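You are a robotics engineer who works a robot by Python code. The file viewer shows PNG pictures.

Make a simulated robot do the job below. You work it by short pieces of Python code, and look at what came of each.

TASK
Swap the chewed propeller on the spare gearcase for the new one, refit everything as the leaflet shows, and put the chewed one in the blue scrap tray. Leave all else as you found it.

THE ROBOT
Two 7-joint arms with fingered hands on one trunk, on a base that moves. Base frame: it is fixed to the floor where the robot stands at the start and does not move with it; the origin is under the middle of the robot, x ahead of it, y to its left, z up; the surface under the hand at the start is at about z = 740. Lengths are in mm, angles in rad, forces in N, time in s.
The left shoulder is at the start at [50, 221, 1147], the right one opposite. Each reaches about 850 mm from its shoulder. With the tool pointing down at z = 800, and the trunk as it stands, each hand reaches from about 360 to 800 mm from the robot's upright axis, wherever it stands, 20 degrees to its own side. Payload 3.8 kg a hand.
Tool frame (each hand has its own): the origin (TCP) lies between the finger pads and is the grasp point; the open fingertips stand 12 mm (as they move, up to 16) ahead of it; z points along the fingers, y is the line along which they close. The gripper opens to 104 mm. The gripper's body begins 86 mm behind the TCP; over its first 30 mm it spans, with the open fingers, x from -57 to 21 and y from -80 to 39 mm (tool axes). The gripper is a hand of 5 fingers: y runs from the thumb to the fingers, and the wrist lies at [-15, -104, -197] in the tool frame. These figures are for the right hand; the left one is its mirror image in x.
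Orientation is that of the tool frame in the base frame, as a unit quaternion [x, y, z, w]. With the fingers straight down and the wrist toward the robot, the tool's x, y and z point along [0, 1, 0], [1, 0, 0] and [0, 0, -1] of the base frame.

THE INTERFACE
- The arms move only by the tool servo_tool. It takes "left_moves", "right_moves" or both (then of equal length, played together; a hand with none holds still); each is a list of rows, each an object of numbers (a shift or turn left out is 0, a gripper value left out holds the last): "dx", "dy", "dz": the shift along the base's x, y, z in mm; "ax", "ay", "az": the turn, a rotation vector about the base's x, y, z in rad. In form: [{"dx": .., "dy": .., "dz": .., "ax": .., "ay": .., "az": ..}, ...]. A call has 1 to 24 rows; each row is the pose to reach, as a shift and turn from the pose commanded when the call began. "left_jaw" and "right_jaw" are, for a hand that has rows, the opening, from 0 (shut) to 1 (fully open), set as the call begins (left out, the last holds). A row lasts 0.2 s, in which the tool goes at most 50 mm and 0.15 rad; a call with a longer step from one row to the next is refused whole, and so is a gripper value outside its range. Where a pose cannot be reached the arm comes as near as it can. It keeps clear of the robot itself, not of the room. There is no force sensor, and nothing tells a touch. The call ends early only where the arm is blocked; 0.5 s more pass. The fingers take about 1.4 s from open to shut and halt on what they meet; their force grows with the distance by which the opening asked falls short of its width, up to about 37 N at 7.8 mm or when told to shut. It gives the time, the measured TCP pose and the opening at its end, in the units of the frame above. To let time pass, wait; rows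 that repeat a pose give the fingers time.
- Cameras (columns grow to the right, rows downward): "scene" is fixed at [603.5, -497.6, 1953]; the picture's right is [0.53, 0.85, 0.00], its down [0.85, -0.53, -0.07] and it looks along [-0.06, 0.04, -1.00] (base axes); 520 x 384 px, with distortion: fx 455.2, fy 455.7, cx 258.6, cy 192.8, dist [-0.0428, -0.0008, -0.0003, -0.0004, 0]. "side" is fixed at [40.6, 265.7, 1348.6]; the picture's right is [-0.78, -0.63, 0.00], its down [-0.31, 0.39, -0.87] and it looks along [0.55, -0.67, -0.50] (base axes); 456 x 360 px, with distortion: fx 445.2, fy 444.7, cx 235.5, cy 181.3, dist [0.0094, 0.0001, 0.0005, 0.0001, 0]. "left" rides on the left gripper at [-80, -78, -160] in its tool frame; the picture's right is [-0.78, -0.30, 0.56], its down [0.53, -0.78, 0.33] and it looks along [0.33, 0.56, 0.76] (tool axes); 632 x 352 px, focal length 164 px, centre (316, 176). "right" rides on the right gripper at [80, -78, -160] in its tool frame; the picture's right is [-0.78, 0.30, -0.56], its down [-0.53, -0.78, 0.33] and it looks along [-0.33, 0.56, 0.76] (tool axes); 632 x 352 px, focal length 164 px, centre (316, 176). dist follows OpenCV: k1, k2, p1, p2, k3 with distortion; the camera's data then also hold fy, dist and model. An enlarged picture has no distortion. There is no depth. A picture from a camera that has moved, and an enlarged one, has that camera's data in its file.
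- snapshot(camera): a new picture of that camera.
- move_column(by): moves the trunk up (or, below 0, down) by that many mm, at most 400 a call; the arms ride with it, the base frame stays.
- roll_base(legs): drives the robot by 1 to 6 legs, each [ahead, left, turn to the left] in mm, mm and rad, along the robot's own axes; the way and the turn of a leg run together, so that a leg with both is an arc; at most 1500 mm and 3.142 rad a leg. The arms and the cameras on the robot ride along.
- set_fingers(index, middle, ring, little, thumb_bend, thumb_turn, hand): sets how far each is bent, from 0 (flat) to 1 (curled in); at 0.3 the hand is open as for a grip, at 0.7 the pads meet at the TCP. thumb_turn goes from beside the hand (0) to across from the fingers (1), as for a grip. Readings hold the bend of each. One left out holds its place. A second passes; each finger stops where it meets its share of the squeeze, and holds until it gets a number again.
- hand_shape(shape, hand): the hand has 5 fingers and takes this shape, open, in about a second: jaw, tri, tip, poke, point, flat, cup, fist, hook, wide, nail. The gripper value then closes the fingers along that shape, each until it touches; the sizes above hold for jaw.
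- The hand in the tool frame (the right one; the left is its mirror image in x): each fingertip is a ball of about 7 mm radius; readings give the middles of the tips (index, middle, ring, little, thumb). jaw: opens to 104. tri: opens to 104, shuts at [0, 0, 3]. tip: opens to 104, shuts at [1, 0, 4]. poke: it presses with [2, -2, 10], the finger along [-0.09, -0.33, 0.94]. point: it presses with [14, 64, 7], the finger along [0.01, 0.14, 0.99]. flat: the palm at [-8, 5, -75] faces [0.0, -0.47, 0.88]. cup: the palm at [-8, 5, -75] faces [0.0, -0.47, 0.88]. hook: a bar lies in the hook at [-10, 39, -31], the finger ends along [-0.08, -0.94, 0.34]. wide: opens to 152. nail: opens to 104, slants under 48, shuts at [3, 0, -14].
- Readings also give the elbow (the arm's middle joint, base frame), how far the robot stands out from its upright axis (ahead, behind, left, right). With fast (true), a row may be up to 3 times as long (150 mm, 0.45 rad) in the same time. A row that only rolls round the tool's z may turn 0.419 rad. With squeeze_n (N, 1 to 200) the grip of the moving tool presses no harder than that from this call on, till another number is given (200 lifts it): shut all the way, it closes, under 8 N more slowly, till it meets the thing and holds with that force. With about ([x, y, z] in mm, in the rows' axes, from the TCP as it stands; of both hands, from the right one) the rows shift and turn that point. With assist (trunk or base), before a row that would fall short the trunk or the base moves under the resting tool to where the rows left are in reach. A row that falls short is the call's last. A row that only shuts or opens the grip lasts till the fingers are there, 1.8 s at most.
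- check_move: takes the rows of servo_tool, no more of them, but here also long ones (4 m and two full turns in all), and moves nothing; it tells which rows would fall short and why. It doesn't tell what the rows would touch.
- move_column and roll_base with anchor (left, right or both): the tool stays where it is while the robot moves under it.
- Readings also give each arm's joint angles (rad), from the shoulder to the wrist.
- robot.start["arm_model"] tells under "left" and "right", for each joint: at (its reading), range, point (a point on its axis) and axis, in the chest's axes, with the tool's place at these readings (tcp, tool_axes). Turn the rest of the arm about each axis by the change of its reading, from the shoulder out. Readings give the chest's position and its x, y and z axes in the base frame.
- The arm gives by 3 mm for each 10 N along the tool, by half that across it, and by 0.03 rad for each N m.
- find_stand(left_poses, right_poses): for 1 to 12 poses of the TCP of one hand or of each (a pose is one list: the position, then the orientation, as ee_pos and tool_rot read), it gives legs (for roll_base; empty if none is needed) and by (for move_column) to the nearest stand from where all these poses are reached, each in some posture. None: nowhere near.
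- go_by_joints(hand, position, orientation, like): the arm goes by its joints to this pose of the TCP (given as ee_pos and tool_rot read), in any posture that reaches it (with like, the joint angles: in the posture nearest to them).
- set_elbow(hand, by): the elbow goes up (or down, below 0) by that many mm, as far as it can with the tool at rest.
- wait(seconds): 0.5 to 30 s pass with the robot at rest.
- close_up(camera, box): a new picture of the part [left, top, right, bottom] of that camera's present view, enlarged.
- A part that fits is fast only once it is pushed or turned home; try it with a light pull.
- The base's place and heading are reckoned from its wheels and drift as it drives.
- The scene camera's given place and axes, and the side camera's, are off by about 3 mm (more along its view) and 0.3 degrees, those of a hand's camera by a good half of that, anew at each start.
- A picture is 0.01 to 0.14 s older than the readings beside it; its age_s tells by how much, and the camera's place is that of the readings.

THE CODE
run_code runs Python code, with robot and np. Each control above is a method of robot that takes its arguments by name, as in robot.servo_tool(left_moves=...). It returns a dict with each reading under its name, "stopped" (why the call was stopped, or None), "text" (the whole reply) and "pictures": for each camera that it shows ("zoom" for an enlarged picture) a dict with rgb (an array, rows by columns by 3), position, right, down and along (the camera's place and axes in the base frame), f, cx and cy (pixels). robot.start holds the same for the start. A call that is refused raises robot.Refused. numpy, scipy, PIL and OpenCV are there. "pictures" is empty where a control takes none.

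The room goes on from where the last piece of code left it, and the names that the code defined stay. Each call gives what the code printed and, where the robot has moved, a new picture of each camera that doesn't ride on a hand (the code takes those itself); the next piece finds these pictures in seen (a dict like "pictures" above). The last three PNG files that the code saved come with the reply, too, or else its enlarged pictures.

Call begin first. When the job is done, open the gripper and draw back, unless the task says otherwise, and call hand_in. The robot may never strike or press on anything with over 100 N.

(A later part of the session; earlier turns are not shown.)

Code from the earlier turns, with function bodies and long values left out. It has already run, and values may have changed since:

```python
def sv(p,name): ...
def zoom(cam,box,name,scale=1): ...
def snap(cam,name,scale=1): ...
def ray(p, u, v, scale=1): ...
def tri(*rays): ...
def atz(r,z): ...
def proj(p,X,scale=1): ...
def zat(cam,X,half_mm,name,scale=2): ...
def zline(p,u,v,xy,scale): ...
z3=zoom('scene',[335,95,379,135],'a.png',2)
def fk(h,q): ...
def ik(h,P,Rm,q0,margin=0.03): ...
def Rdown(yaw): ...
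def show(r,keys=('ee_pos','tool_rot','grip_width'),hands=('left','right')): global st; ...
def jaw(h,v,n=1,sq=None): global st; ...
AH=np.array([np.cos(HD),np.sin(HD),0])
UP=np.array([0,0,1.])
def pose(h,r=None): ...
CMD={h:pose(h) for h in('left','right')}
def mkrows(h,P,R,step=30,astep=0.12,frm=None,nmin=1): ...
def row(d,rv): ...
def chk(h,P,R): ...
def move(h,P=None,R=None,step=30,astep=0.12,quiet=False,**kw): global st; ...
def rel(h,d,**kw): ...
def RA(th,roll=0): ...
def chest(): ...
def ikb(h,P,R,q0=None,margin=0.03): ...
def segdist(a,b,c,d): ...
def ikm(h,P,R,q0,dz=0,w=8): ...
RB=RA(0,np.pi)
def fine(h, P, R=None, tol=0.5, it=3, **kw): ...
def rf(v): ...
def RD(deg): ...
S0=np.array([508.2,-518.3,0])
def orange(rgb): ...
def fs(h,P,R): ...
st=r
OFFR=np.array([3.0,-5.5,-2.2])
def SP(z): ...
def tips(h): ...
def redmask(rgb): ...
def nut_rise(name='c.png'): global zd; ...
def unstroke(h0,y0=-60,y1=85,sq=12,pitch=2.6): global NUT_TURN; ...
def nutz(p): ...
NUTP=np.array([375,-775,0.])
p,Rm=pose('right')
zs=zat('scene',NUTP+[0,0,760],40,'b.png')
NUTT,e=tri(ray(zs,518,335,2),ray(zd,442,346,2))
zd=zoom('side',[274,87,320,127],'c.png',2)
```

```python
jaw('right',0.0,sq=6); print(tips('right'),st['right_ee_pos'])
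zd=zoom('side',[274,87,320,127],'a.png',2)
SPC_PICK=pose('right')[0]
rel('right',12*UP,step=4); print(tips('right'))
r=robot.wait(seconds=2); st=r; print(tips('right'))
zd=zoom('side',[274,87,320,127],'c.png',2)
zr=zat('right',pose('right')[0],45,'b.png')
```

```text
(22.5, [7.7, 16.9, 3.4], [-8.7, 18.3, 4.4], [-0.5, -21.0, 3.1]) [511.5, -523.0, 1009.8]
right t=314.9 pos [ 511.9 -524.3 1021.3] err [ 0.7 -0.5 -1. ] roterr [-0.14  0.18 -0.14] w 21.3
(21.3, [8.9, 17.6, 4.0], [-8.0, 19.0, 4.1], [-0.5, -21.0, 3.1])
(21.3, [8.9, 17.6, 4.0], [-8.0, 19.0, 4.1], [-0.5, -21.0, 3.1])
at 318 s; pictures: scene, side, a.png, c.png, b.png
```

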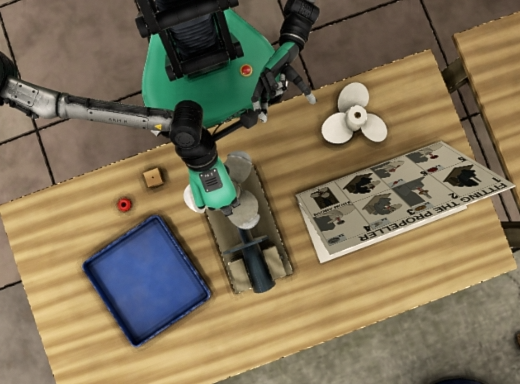

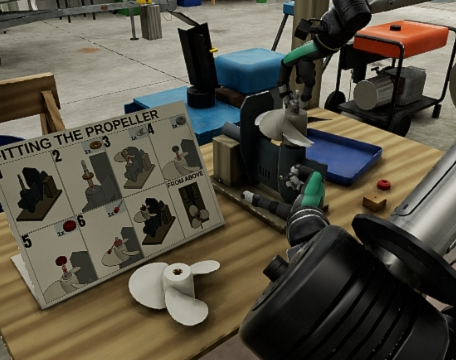

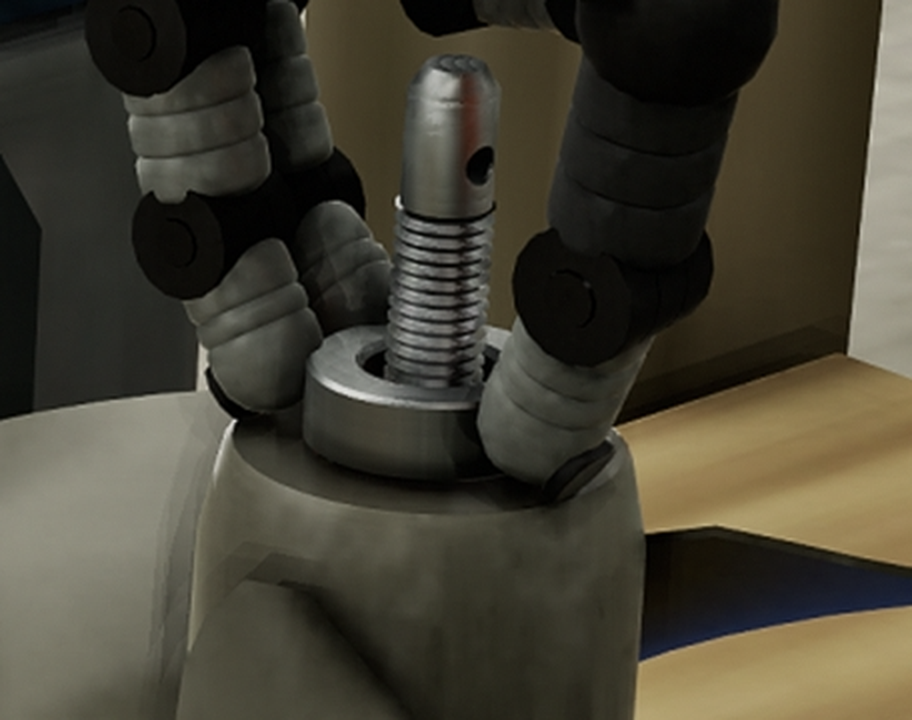

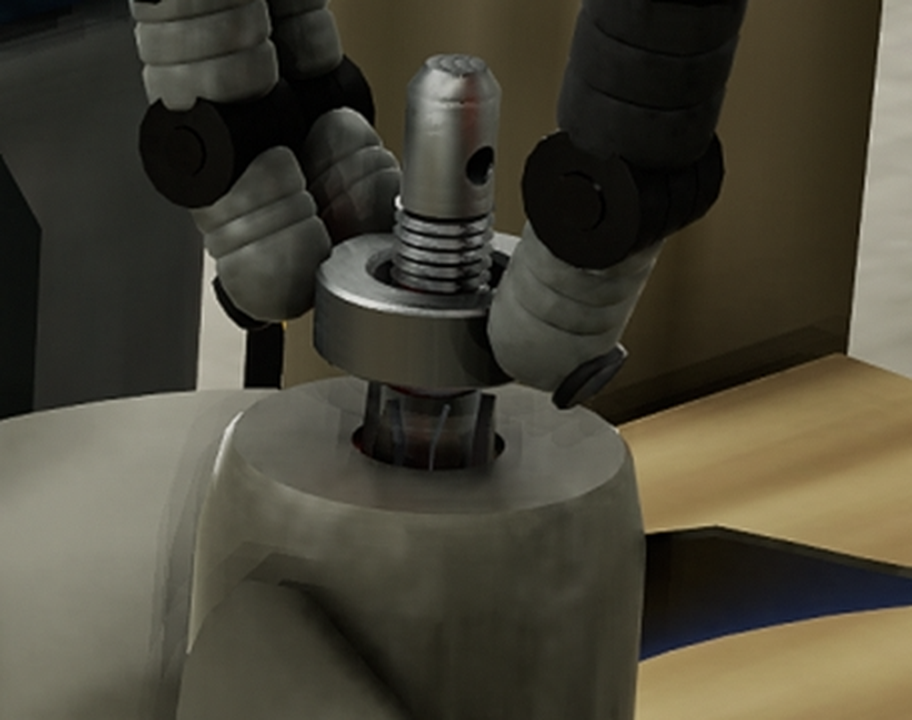

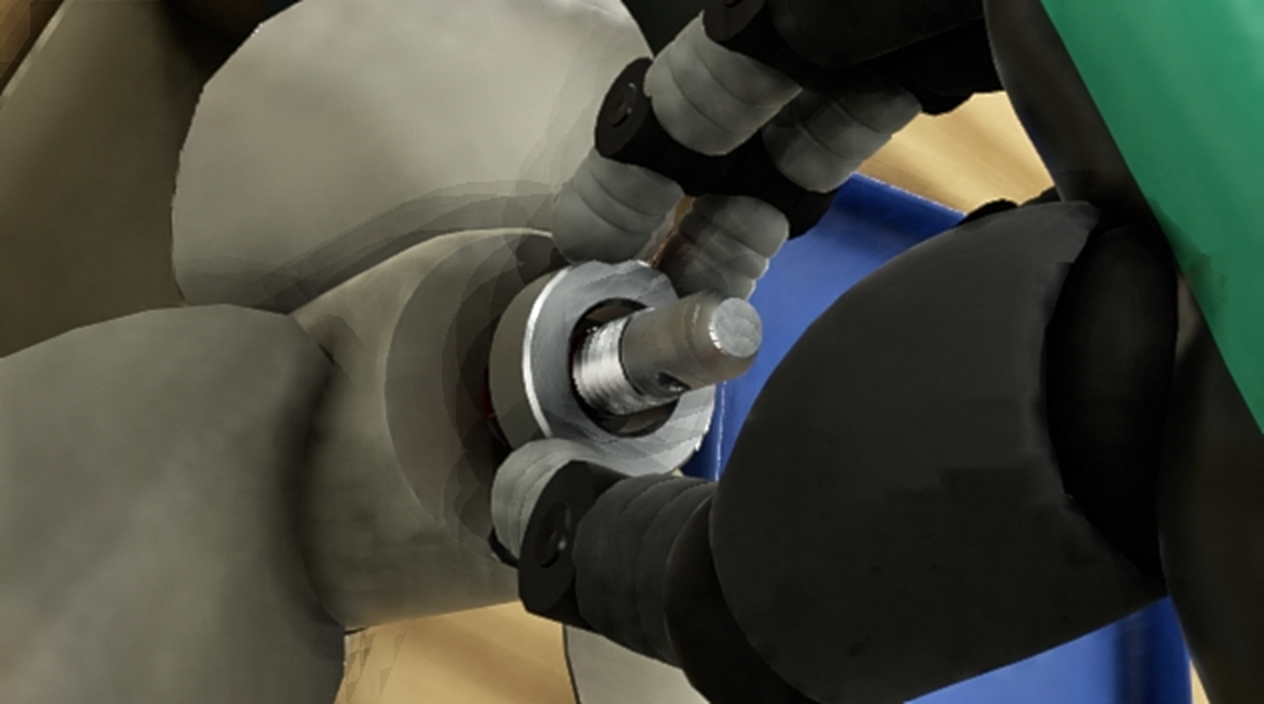

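```python
rel('right',45*UP,step=6); print(tips('right'))
SPCP=np.array([365,-850,0.])
move('right',np.r_[SPCP[:2]+OFFR[:2],1075],RD(0),step=35); print(tips('right'))
move('right',np.r_[SPCP[:2]+OFFR[:2],775],RD(0),step=35); print(tips('right'))
move('right',np.r_[SPCP[:2]+OFFR[:2],757],RD(0),step=5); print(tips('right'))
move('right',np.r_[SPCP[:2]+OFFR[:2],752],RD(0),step=2); print(tips('right'))
zd=zat('side',SPCP+[0,0,755],40,'a.png')
SPC_PLACE=(pose('right')[0].copy(),CMD['right'][0].copy())
jaw('right',0.45); print(tips('right'),st['right_ee_pos'])
rel('right',40*UP,step=10)
zd=zat('side',SPCP+[0,0,755],40,'b.png')
move('right',np.r_[SPCP[:2]+OFFR[:2],1100],RD(0),step=45)
zs_old=zat('scene',S0+[0,0,980],100,'c.png')
```

```text
right t=321.8 pos [ 510.5 -523.6 1066.1] err [-0.7  0.2 -1.2] roterr [-0.14  0.18 -0.14] w 21.6
(21.6, [8.9, 17.6, 4.0], [-8.0, 19.0, 4.1], [0.5, -21.2, 3.2])
right t=324.6 pos [ 367.6 -857.6 1075.1] err [-0.4 -2.1  0.1] roterr [-0.07  0.09  0.02] w 20.9
(20.9, [8.9, 17.6, 4.0], [-8.0, 19.0, 4.1], [0.5, -21.2, 3.2])
right t=327.0 pos [ 368.6 -854.5  776.1] err [0.6 1.  1.1] roterr [0.02 0.16 0.02] w 20.9
(20.9, [8.9, 17.6, 4.0], [-8.0, 19.0, 4.1], [0.5, -21.2, 3.2])
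right t=328.1 pos [ 366.6 -854.3  757. ] err [-1.4  1.2  0. ] roterr [0.02 0.16 0.02] w 20.9
(20.9, [8.9, 17.6, 4.0], [-8.0, 19.0, 4.1], [0.5, -21.2, 3.2])
right t=329.0 pos [ 368.  -855.2  752.9] err [0.  0.3 0.9] roterr [-0.07  0.09  0.02] w 20.9
(20.9, [8.9, 17.6, 4.0], [-8.0, 19.0, 4.1], [0.5, -21.2, 3.2])
(46.9, [8.6, 30.4, 3.9], [-8.5, 30.4, 4.6], [0.2, -31.8, 3.0]) [367.9, -855.1, 752.8]
right t=332.6 pos [ 366.7 -854.8  793.1] err [-1.3  0.7  1.1] roterr [-0.14  0.18  0.02] w 46.7
right t=335.2 pos [ 368.4 -853.5 1099.5] err [ 0.4  2.  -0.5] roterr [0.02 0.16 0.02] w 46.7
at 335 s; pictures: scene, side, a.png, b.png, c.png
```

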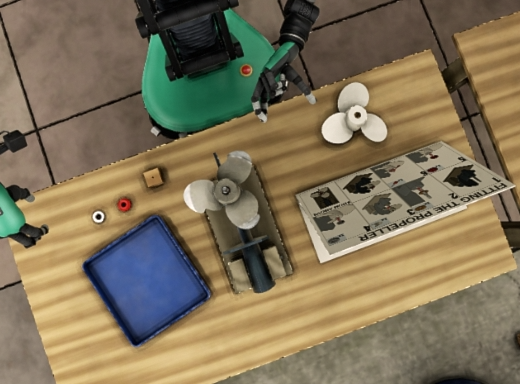

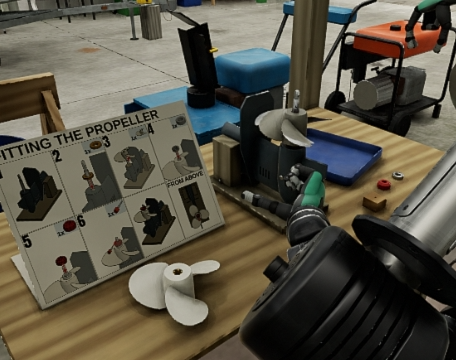

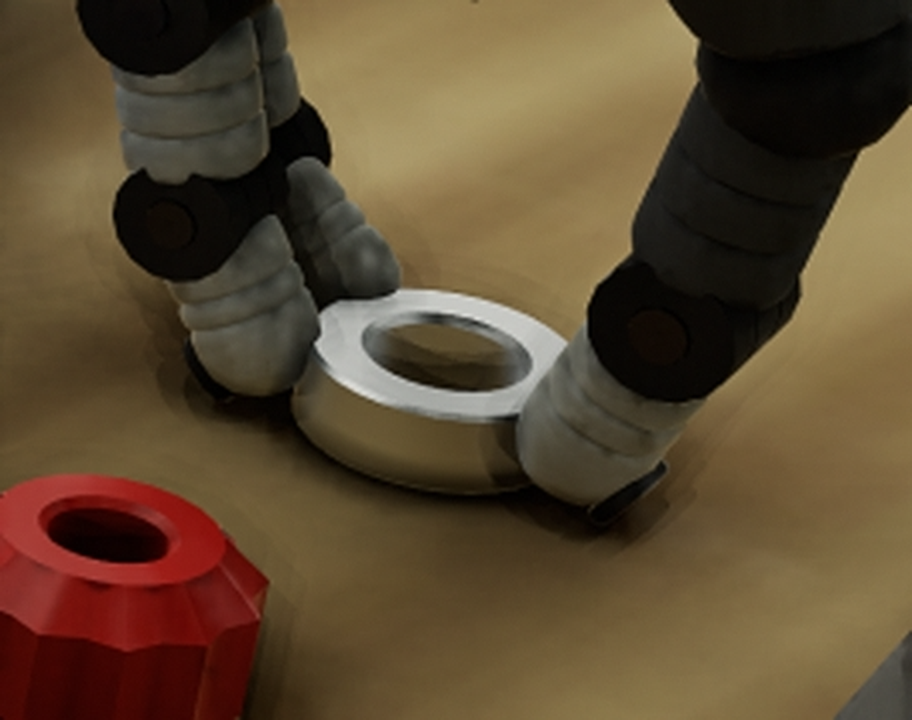

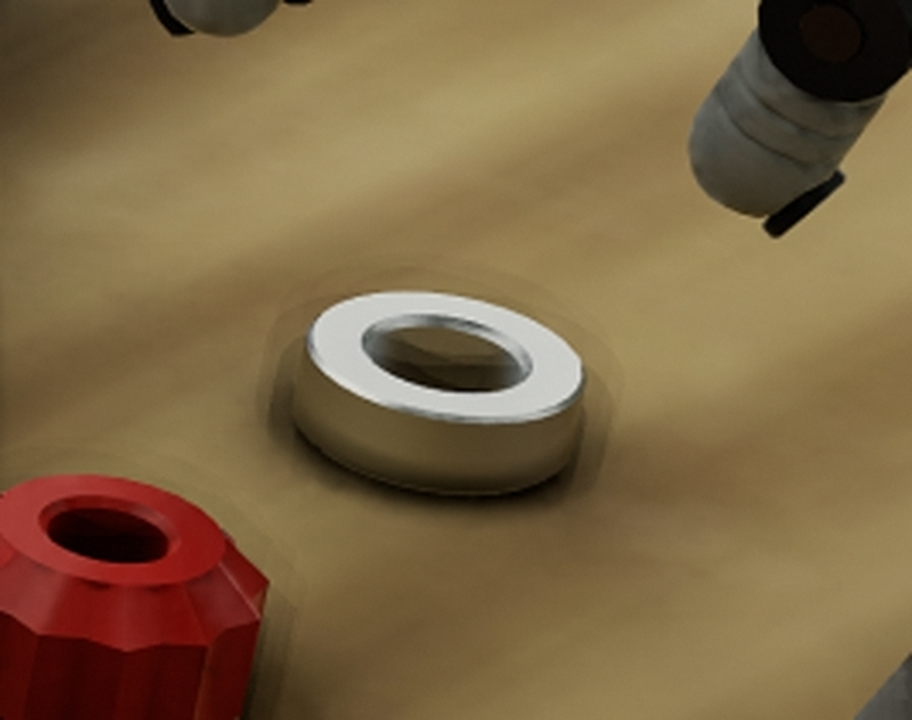

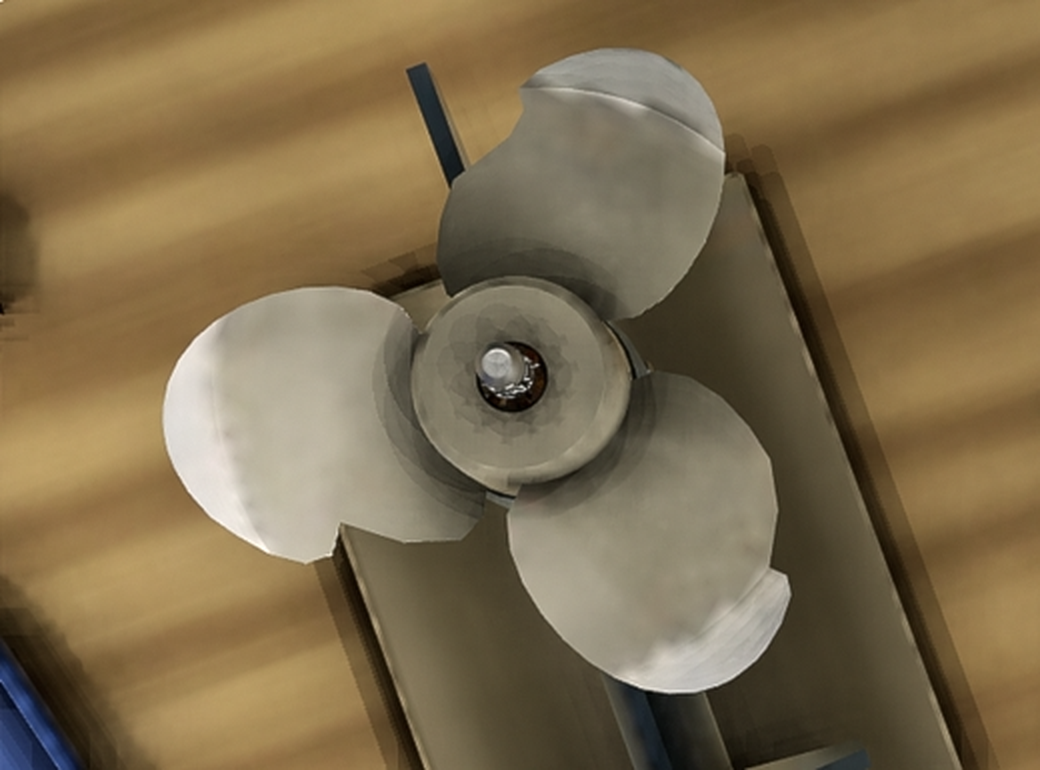

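```python
def azi(p,uv,z,c,scale=2):
    X=atz(ray(p,*uv,scale),z); d=X[:2]-np.array(c)[:2]; return round(float(np.degrees(np.arctan2(d[1],d[0]))%360),1), round(float(np.linalg.norm(d)),1)
cO=atz(ray(zs_old,512,377,2),1001.4); print(cO)
print([azi(zs_old,uv,989,cO) for uv in [(612,319),(418,333),(521,486)]])
cN=atz(ray(z3,527,385,2),816.6); print(cN)
print([azi(z3,uv,804.5,cN) for uv in [(637,238),(305,378),(596,588)]])
print([azi(z3,uv,814,cN) for uv in [(539,337),(579,380),(560,430),(507,438),(473,397),(487,348)]])
YO=18.7
jaw('right',0.68); print(tips('right'))
move('right',SP(1100),RD(YO),step=45)
move('right',SP(1020),RD(YO),step=15)
move('right',SP(1000),RD(YO),step=5)
zd=zat('side',S0+[0,0,1000],60,'c.png')
zr=zat('right',pose('right')[0],65,'b.png')
```

```text
[ 507.26 -518.35 1001.4 ]
[(90.6, 29.5), (211.9, 28.0), (331.2, 27.2)]
[ 502.28 -137.96  816.6 ]
[(110.3, 29.0), (229.8, 27.3), (353.0, 27.1)]
[(130.3, 7.5), (67.8, 7.6), (9.8, 7.3), (309.4, 6.9), (246.4, 6.7), (187.7, 7.3)]
(70.3, [9.1, 42.9, 3.7], [-8.1, 42.2, 3.5], [-0.3, -43.2, 2.9])
right t=340.7 pos [ 508.9 -525.2 1098. ] err [-2.3 -1.4  0.2] roterr [-0.18  0.31  0.15] w 70.8
right t=342.4 pos [ 511.3 -524.5 1019.4] err [ 0.1 -0.7  1.6] roterr [-0.09  0.24  0.15] w 70.8
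right t=343.7 pos [ 512.1 -524.4  997.4] err [ 0.9 -0.6 -0.4] roterr [-0.18  0.31  0.15] w 70.8
at 345 s; pictures: scene, side, c.png, b.png
```

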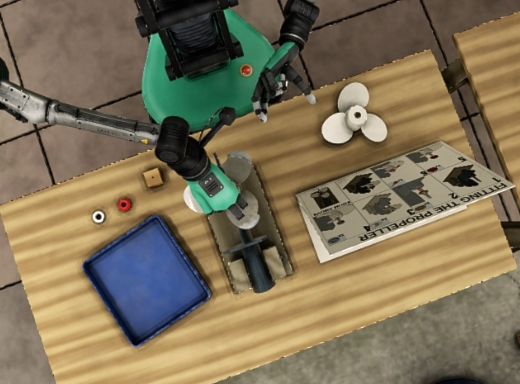

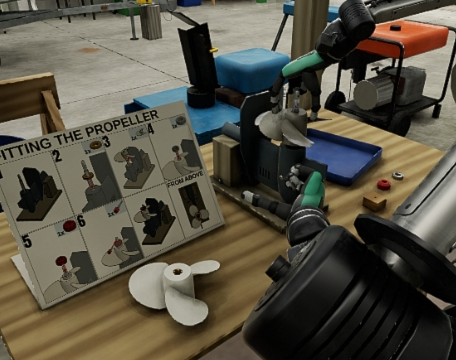

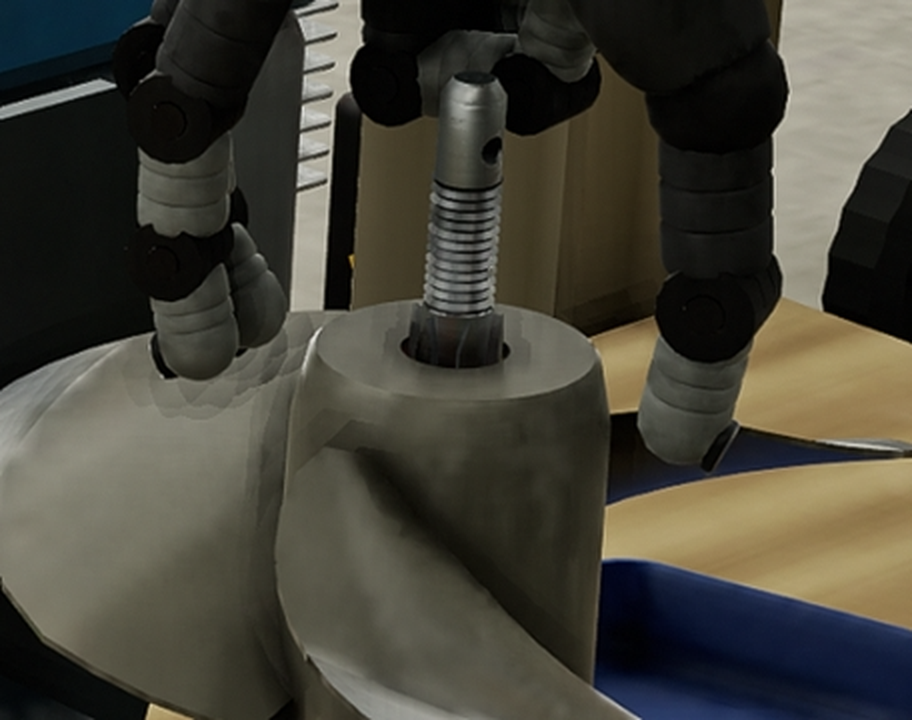

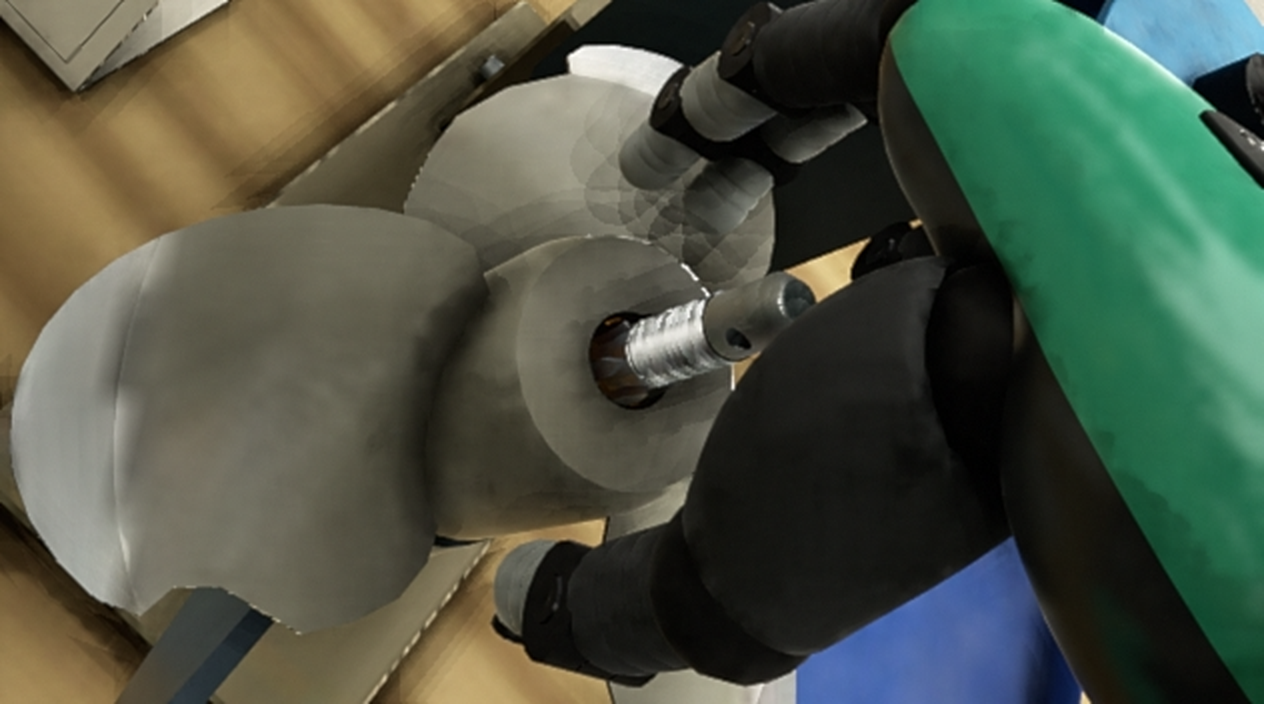

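```python
jaw('right',0.6)
move('right',SP(994),RD(YO),step=2); print(tips('right'))
jaw('right',0.0,sq=18); print(tips('right'),st['right_ee_pos'])
OLD_PICK=pose('right')[0]
zr=zat('right',pose('right')[0],65,'a.png')
rel('right',12*UP,step=2); print(tips('right'))
zd=zat('side',S0+[0,0,975],75,'c.png')
zd2=zat('side',S0+[0,0,930],35,'b.png')
```

```text
right t=348.5 pos [ 511.3 -523.4  992.7] err [0.1 0.4 0.9] roterr [-0.18  0.31  0.15] w 62.4
(62.4, [8.2, 38.3, 3.8], [-8.3, 37.9, 3.7], [1.0, -38.7, 3.5])
(49.6, [9.6, 29.0, 5.6], [-8.9, 30.9, 3.6], [0.0, -36.5, 3.7]) [512.7, -523.1, 993.7]
right t=352.3 pos [ 512.2 -523.  1000.6] err [ 1.   0.8 -3.2] roterr [-0.18  0.31  0.15] w 43.6
(43.6, [10.1, 28.4, 3.4], [-9.1, 29.2, 4.2], [-0.3, -32.8, 2.8])
at 353 s; pictures: scene, side, a.png, c.png, b.png
```

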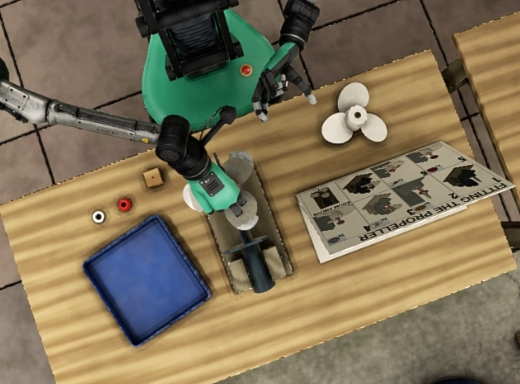

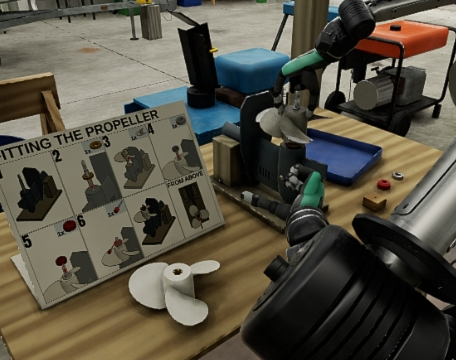

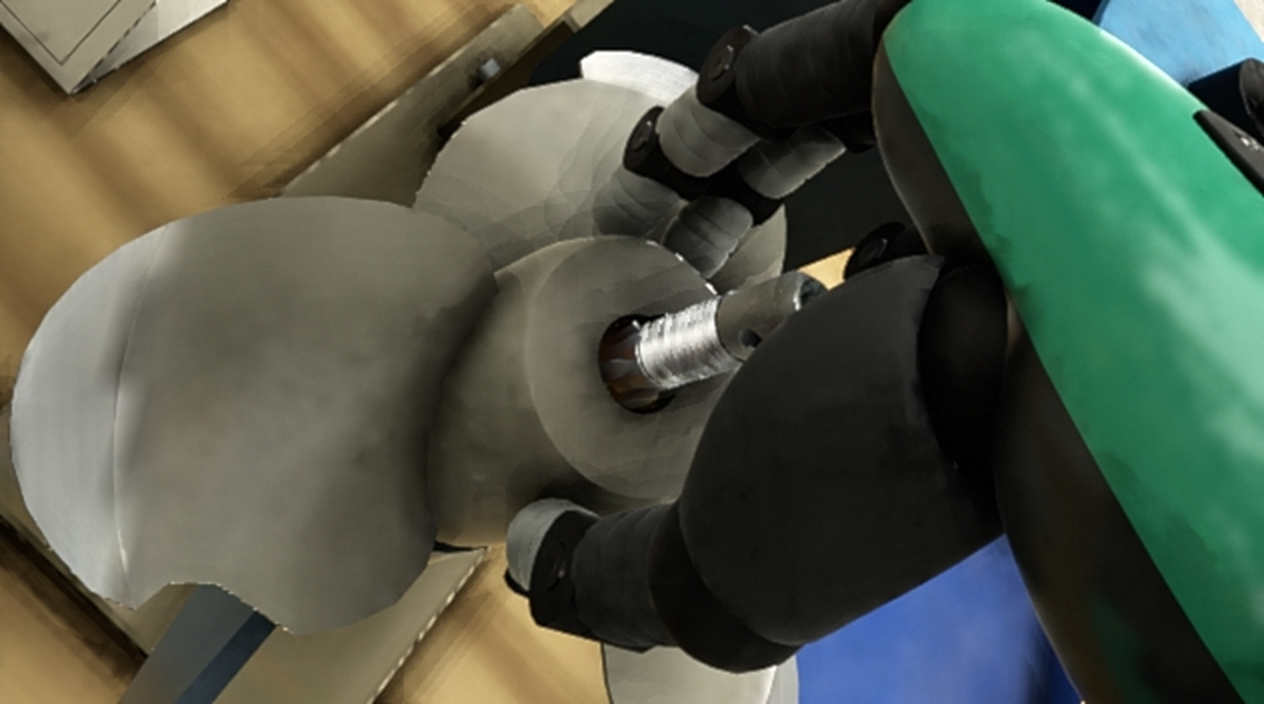

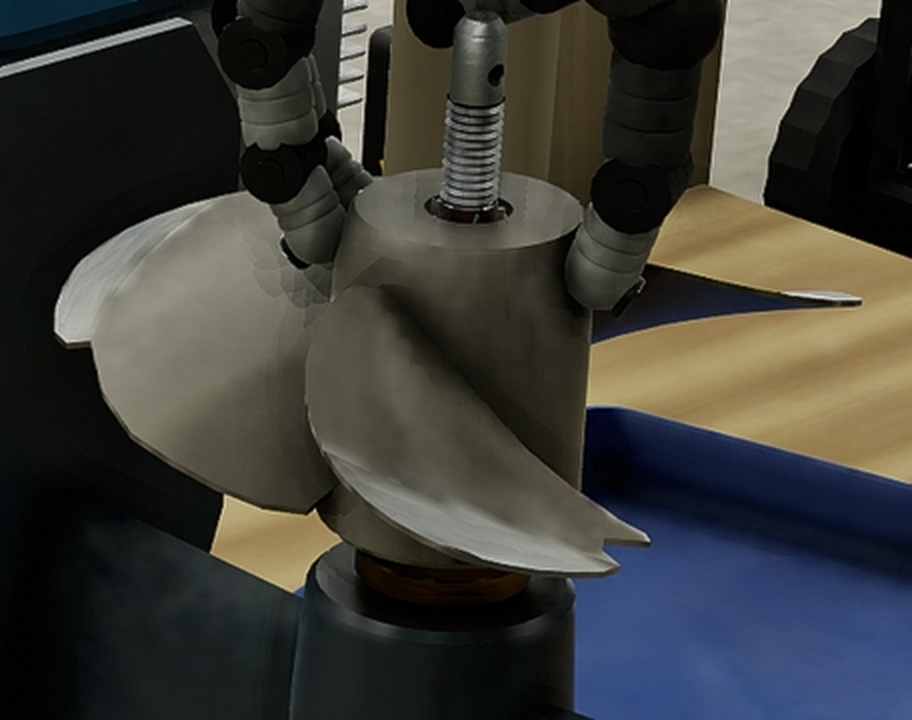

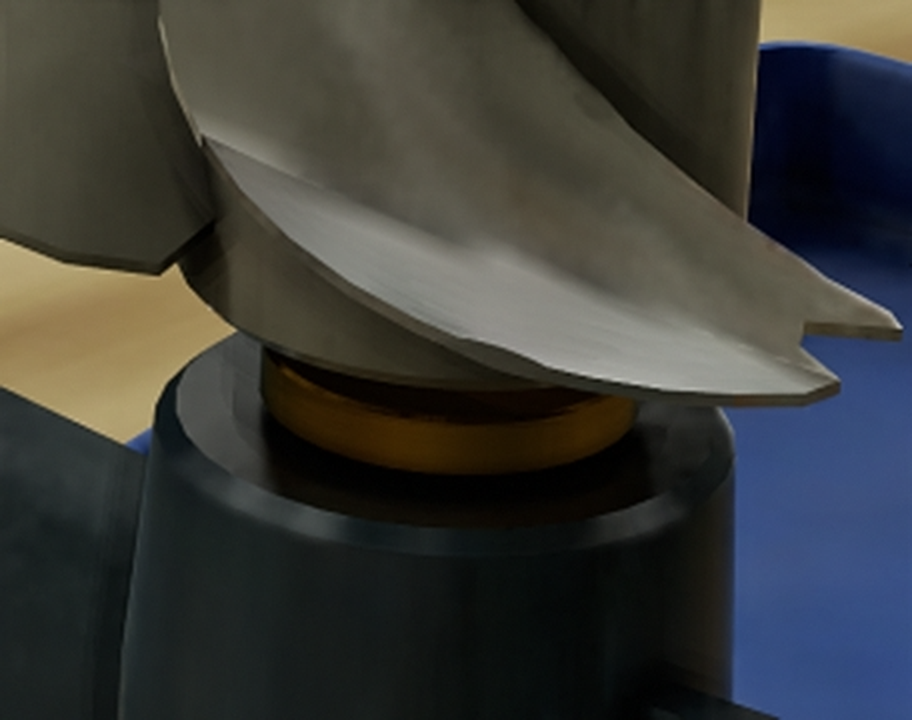

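```python
rel('right',25*UP,step=4); print(tips('right'))
zd=zat('side',S0+[0,0,995],85,'a.png')
rel('right',35*UP,step=5); print(tips('right'))
zd=zat('side',S0+[0,0,1010],100,'c.png')
zr=zat('right',pose('right')[0],65,'b.png')
```

```text
right t=356.8 pos [ 511.2 -522.7 1026.2] err [ 0.   1.1 -2.6] roterr [-0.18  0.31  0.15] w 42.3
(42.3, [10.1, 28.4, 3.4], [-7.7, 28.3, 3.7], [-1.4, -32.8, 2.7])
right t=359.2 pos [ 510.8 -523.  1061. ] err [-0.4  0.8 -2.8] roterr [-0.09  0.24 -0.01] w 42.2
(42.2, [10.1, 28.4, 3.4], [-7.7, 28.3, 3.7], [0.4, -33.3, 2.5])
at 360 s; pictures: scene, side, a.png, c.png, b.png
```

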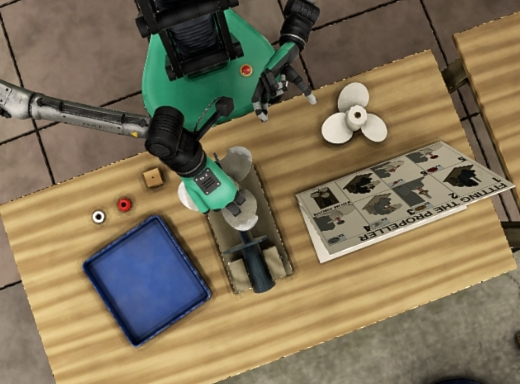

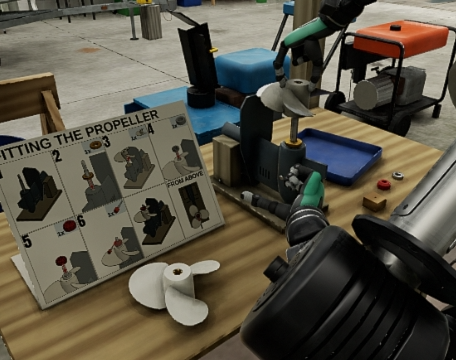

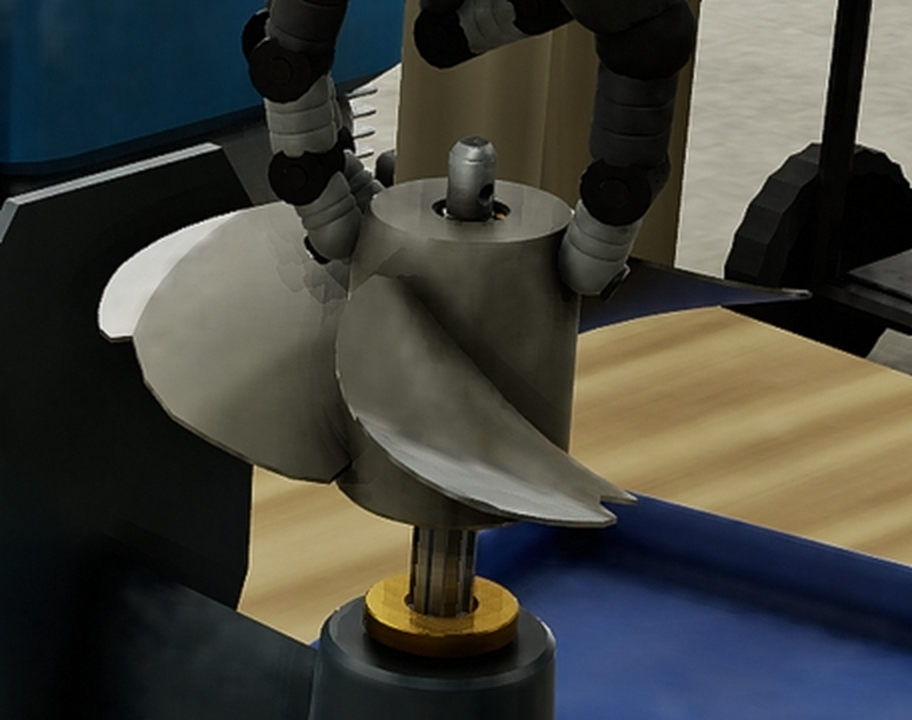

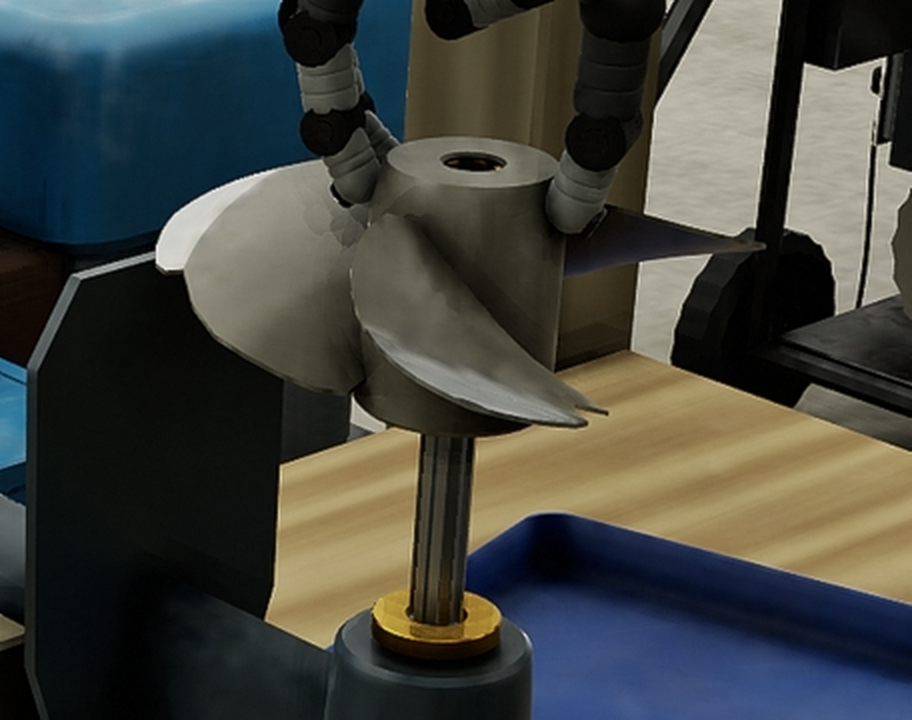

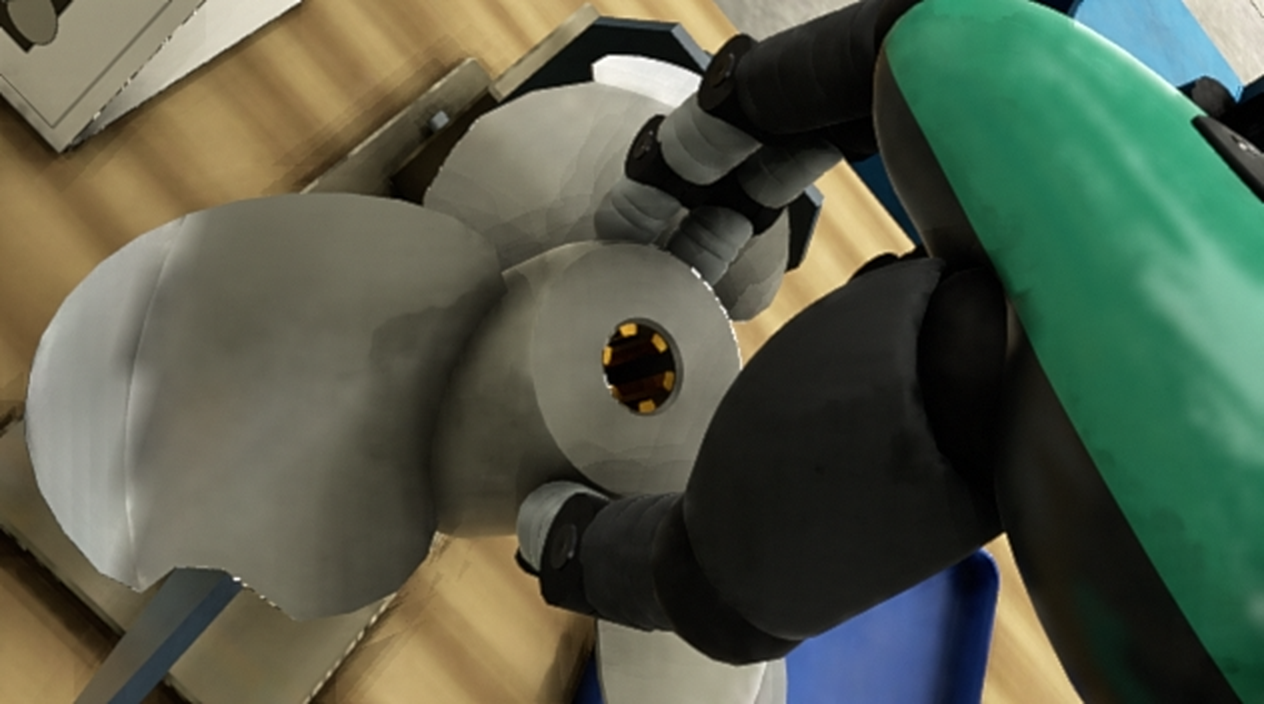

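```python
p,Rm=pose('right')
zt=p[2]+6.0
cc=atz(ray(zr,642,366,2),zt); print(cc-p)
print([azi(zr,uv,zt-2,cc) for uv in [(628,329),(659,343),(669,381),(647,406),(607,356)]])
zr_old=zr
rel('right',75*UP,step=8); print(tips('right'))
zd=zat('side',S0+[0,0,1030],120,'a.png')
TR=np.array([572,-817,0.])
P=np.r_[TR[:2]+OFFR[:2],1135]
print(chk('right',P,RD(0)))
move('right',P,RD(0),step=25,astep=0.05); print(tips('right'))
print(chk('right',np.r_[P[:2],810],RD(0)))
move('right',np.r_[P[:2],1000],RD(0),step=25); print(tips('right'))
zs=zat('scene',S0+[0,0,1000],30,'b.png')
zd=zat('side',S0+[0,0,1000],40,'c.png')
```

```text
[-4.17 -0.35  6.  ]
[(42.0, 7.1), (343.9, 7.3), (285.8, 7.4), (227.9, 7.0), (104.7, 6.3)]
right t=364.5 pos [ 511.9 -524.3 1137.4] err [ 0.7 -0.5 -1.4] roterr [-0.26  0.23  0.15] w 42.3
(42.3, [8.7, 26.7, 3.8], [-7.7, 28.3, 3.7], [0.4, -33.3, 2.5])
every row is in reach
right fingertips at the last pose, as now bent (base frame): [[603.0, -819.0, 1131.0], [602.0, -836.0, 1131.0], [566.0, -846.0, 1200.0], [562.0, -858.0, 1205.0], [543.0, -816.0, 1132.0]]
right t=368.5 pos [ 575.6 -823.3 1134.4] err [ 0.6 -0.8 -0.6] roterr [ 0.14 -0.18  0.02] w 42.2
(42.2, [8.7, 26.7, 3.8], [-9.2, 29.3, 4.1], [0.4, -33.3, 2.5])
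right hand would fall short: row 1 (row 1: the arm is stretched; short by 69.0 mm and 0.0 rad; the last pose is in reach with the trunk moved by -150.0 mm; with assist the robot looks for a place from which the rows are in reach)
right fingertips at the last pose, as now bent (base frame): [[603.0, -819.0, 806.0], [601.0, -837.0, 806.0], [566.0, -846.0, 875.0], [562.0, -858.0, 880.0], [543.0, -816.0, 807.0]]
right t=370.6 pos [ 575.2 -819.8  999.1] err [ 0.2  2.7 -0.9] roterr [-0.11 -0.23  0.02] w 42.2
(42.2, [8.7, 26.7, 3.8], [-9.2, 29.3, 4.1], [0.4, -33.3, 2.5])
at 371 s; pictures: scene, side, a.png, b.png, c.png
```

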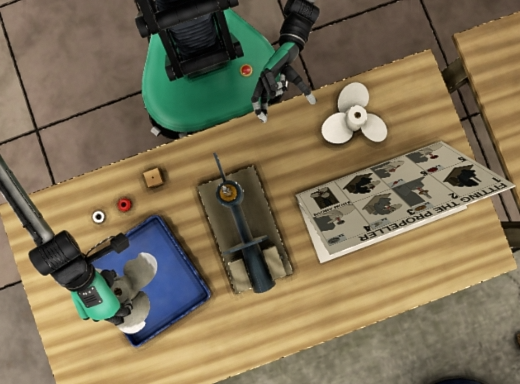

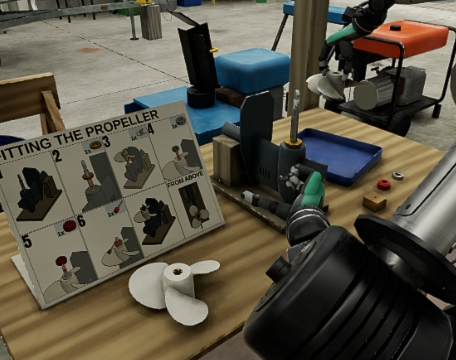

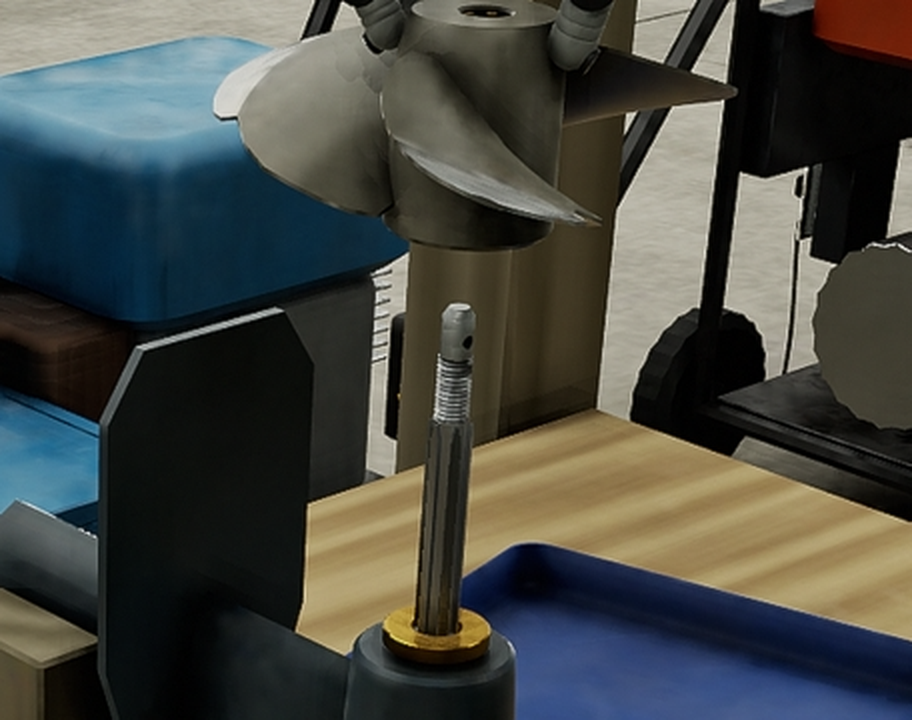

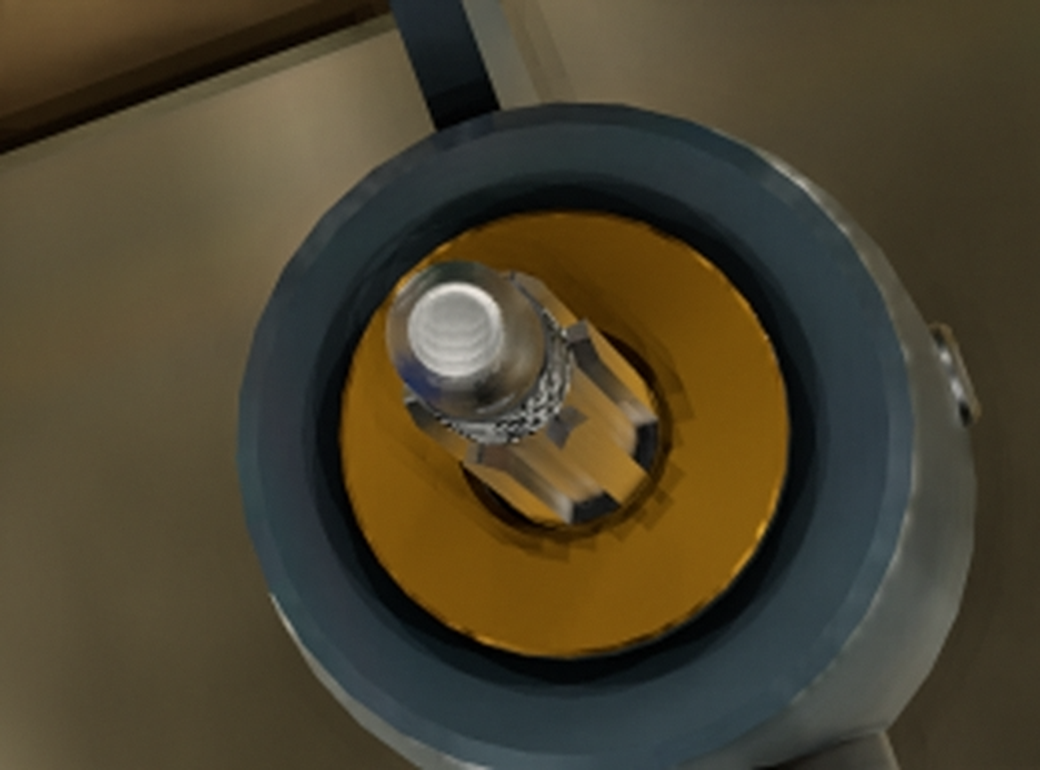

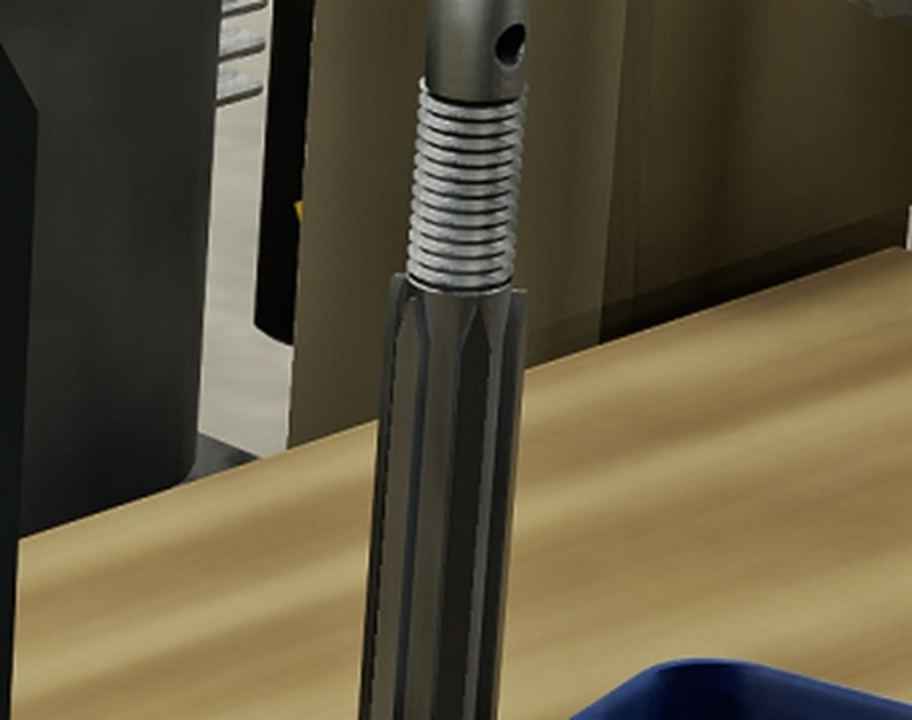

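```python
r=robot.move_column(by=-150,anchor='both'); st=r; print(r['stopped'],r['left_ee_pos'],r['right_ee_pos'],r['chest position'],r['chest axes'],r['left_elbow'],tips('right'))
print(CMD['right'][0],CMD['left'][0])
print(chk('right',np.r_[P[:2],806],RD(0)))
```

```text
None [420.5, -312.0, 944.5] [576.2, -821.6, 1001.5] [-12.8, -362.7, 1163.8] [[0.969, -0.2101, -0.13], [0.2119, 0.9773, 0.0003], [0.127, -0.0278, 0.9915]] [138.7, 124.0, 1074.9] (41.4, [8.7, 26.7, 3.8], [-9.2, 29.3, 4.1], [-0.9, -32.4, 3.0])
[ 575.  -822.5 1000. ] [ 422.83 -310.68  944.14]
every row is in reach
right fingertips at the last pose, as now bent (base frame): [[604.0, -819.0, 802.0], [602.0, -837.0, 802.0], [567.0, -845.0, 871.0], [563.0, -857.0, 876.0], [543.0, -816.0, 803.0]]
at 377 s; pictures: scene, side
```

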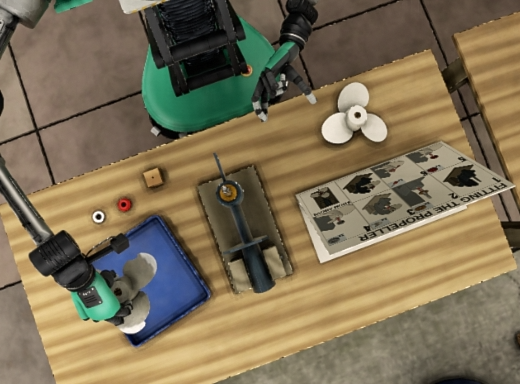

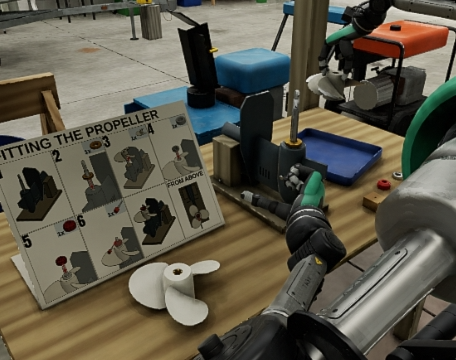

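```python
CMD['right']=(pose('right')[0],RD(0)); CMD['left']=(pose('left')[0],RB)
move('right',np.r_[P[:2],850],RD(0),step=20); print(tips('right'))
move('right',np.r_[P[:2],820],RD(0),step=8); print(tips('right'))
zs=zat('scene',TR+[0,0,780],170,'b.png')
zd=zat('side',TR+[0,0,780],100,'c.png')
```

```text
right t=380.6 pos [ 574.7 -822.3  847.4] err [-0.3  0.2 -2.6] roterr [ 0.14 -0.18  0.02] w 41.5
(41.5, [7.8, 26.0, 4.3], [-9.2, 29.3, 4.1], [-0.9, -32.4, 3.0])
right t=382.0 pos [ 574.2 -824.   819.4] err [-0.8 -1.5 -0.6] roterr [ 0.05 -0.25  0.02] w 41.5
(41.5, [7.8, 26.0, 4.3], [-9.2, 29.3, 4.1], [-0.9, -32.4, 3.0])
at 383 s; pictures: scene, side, b.png, c.png
```

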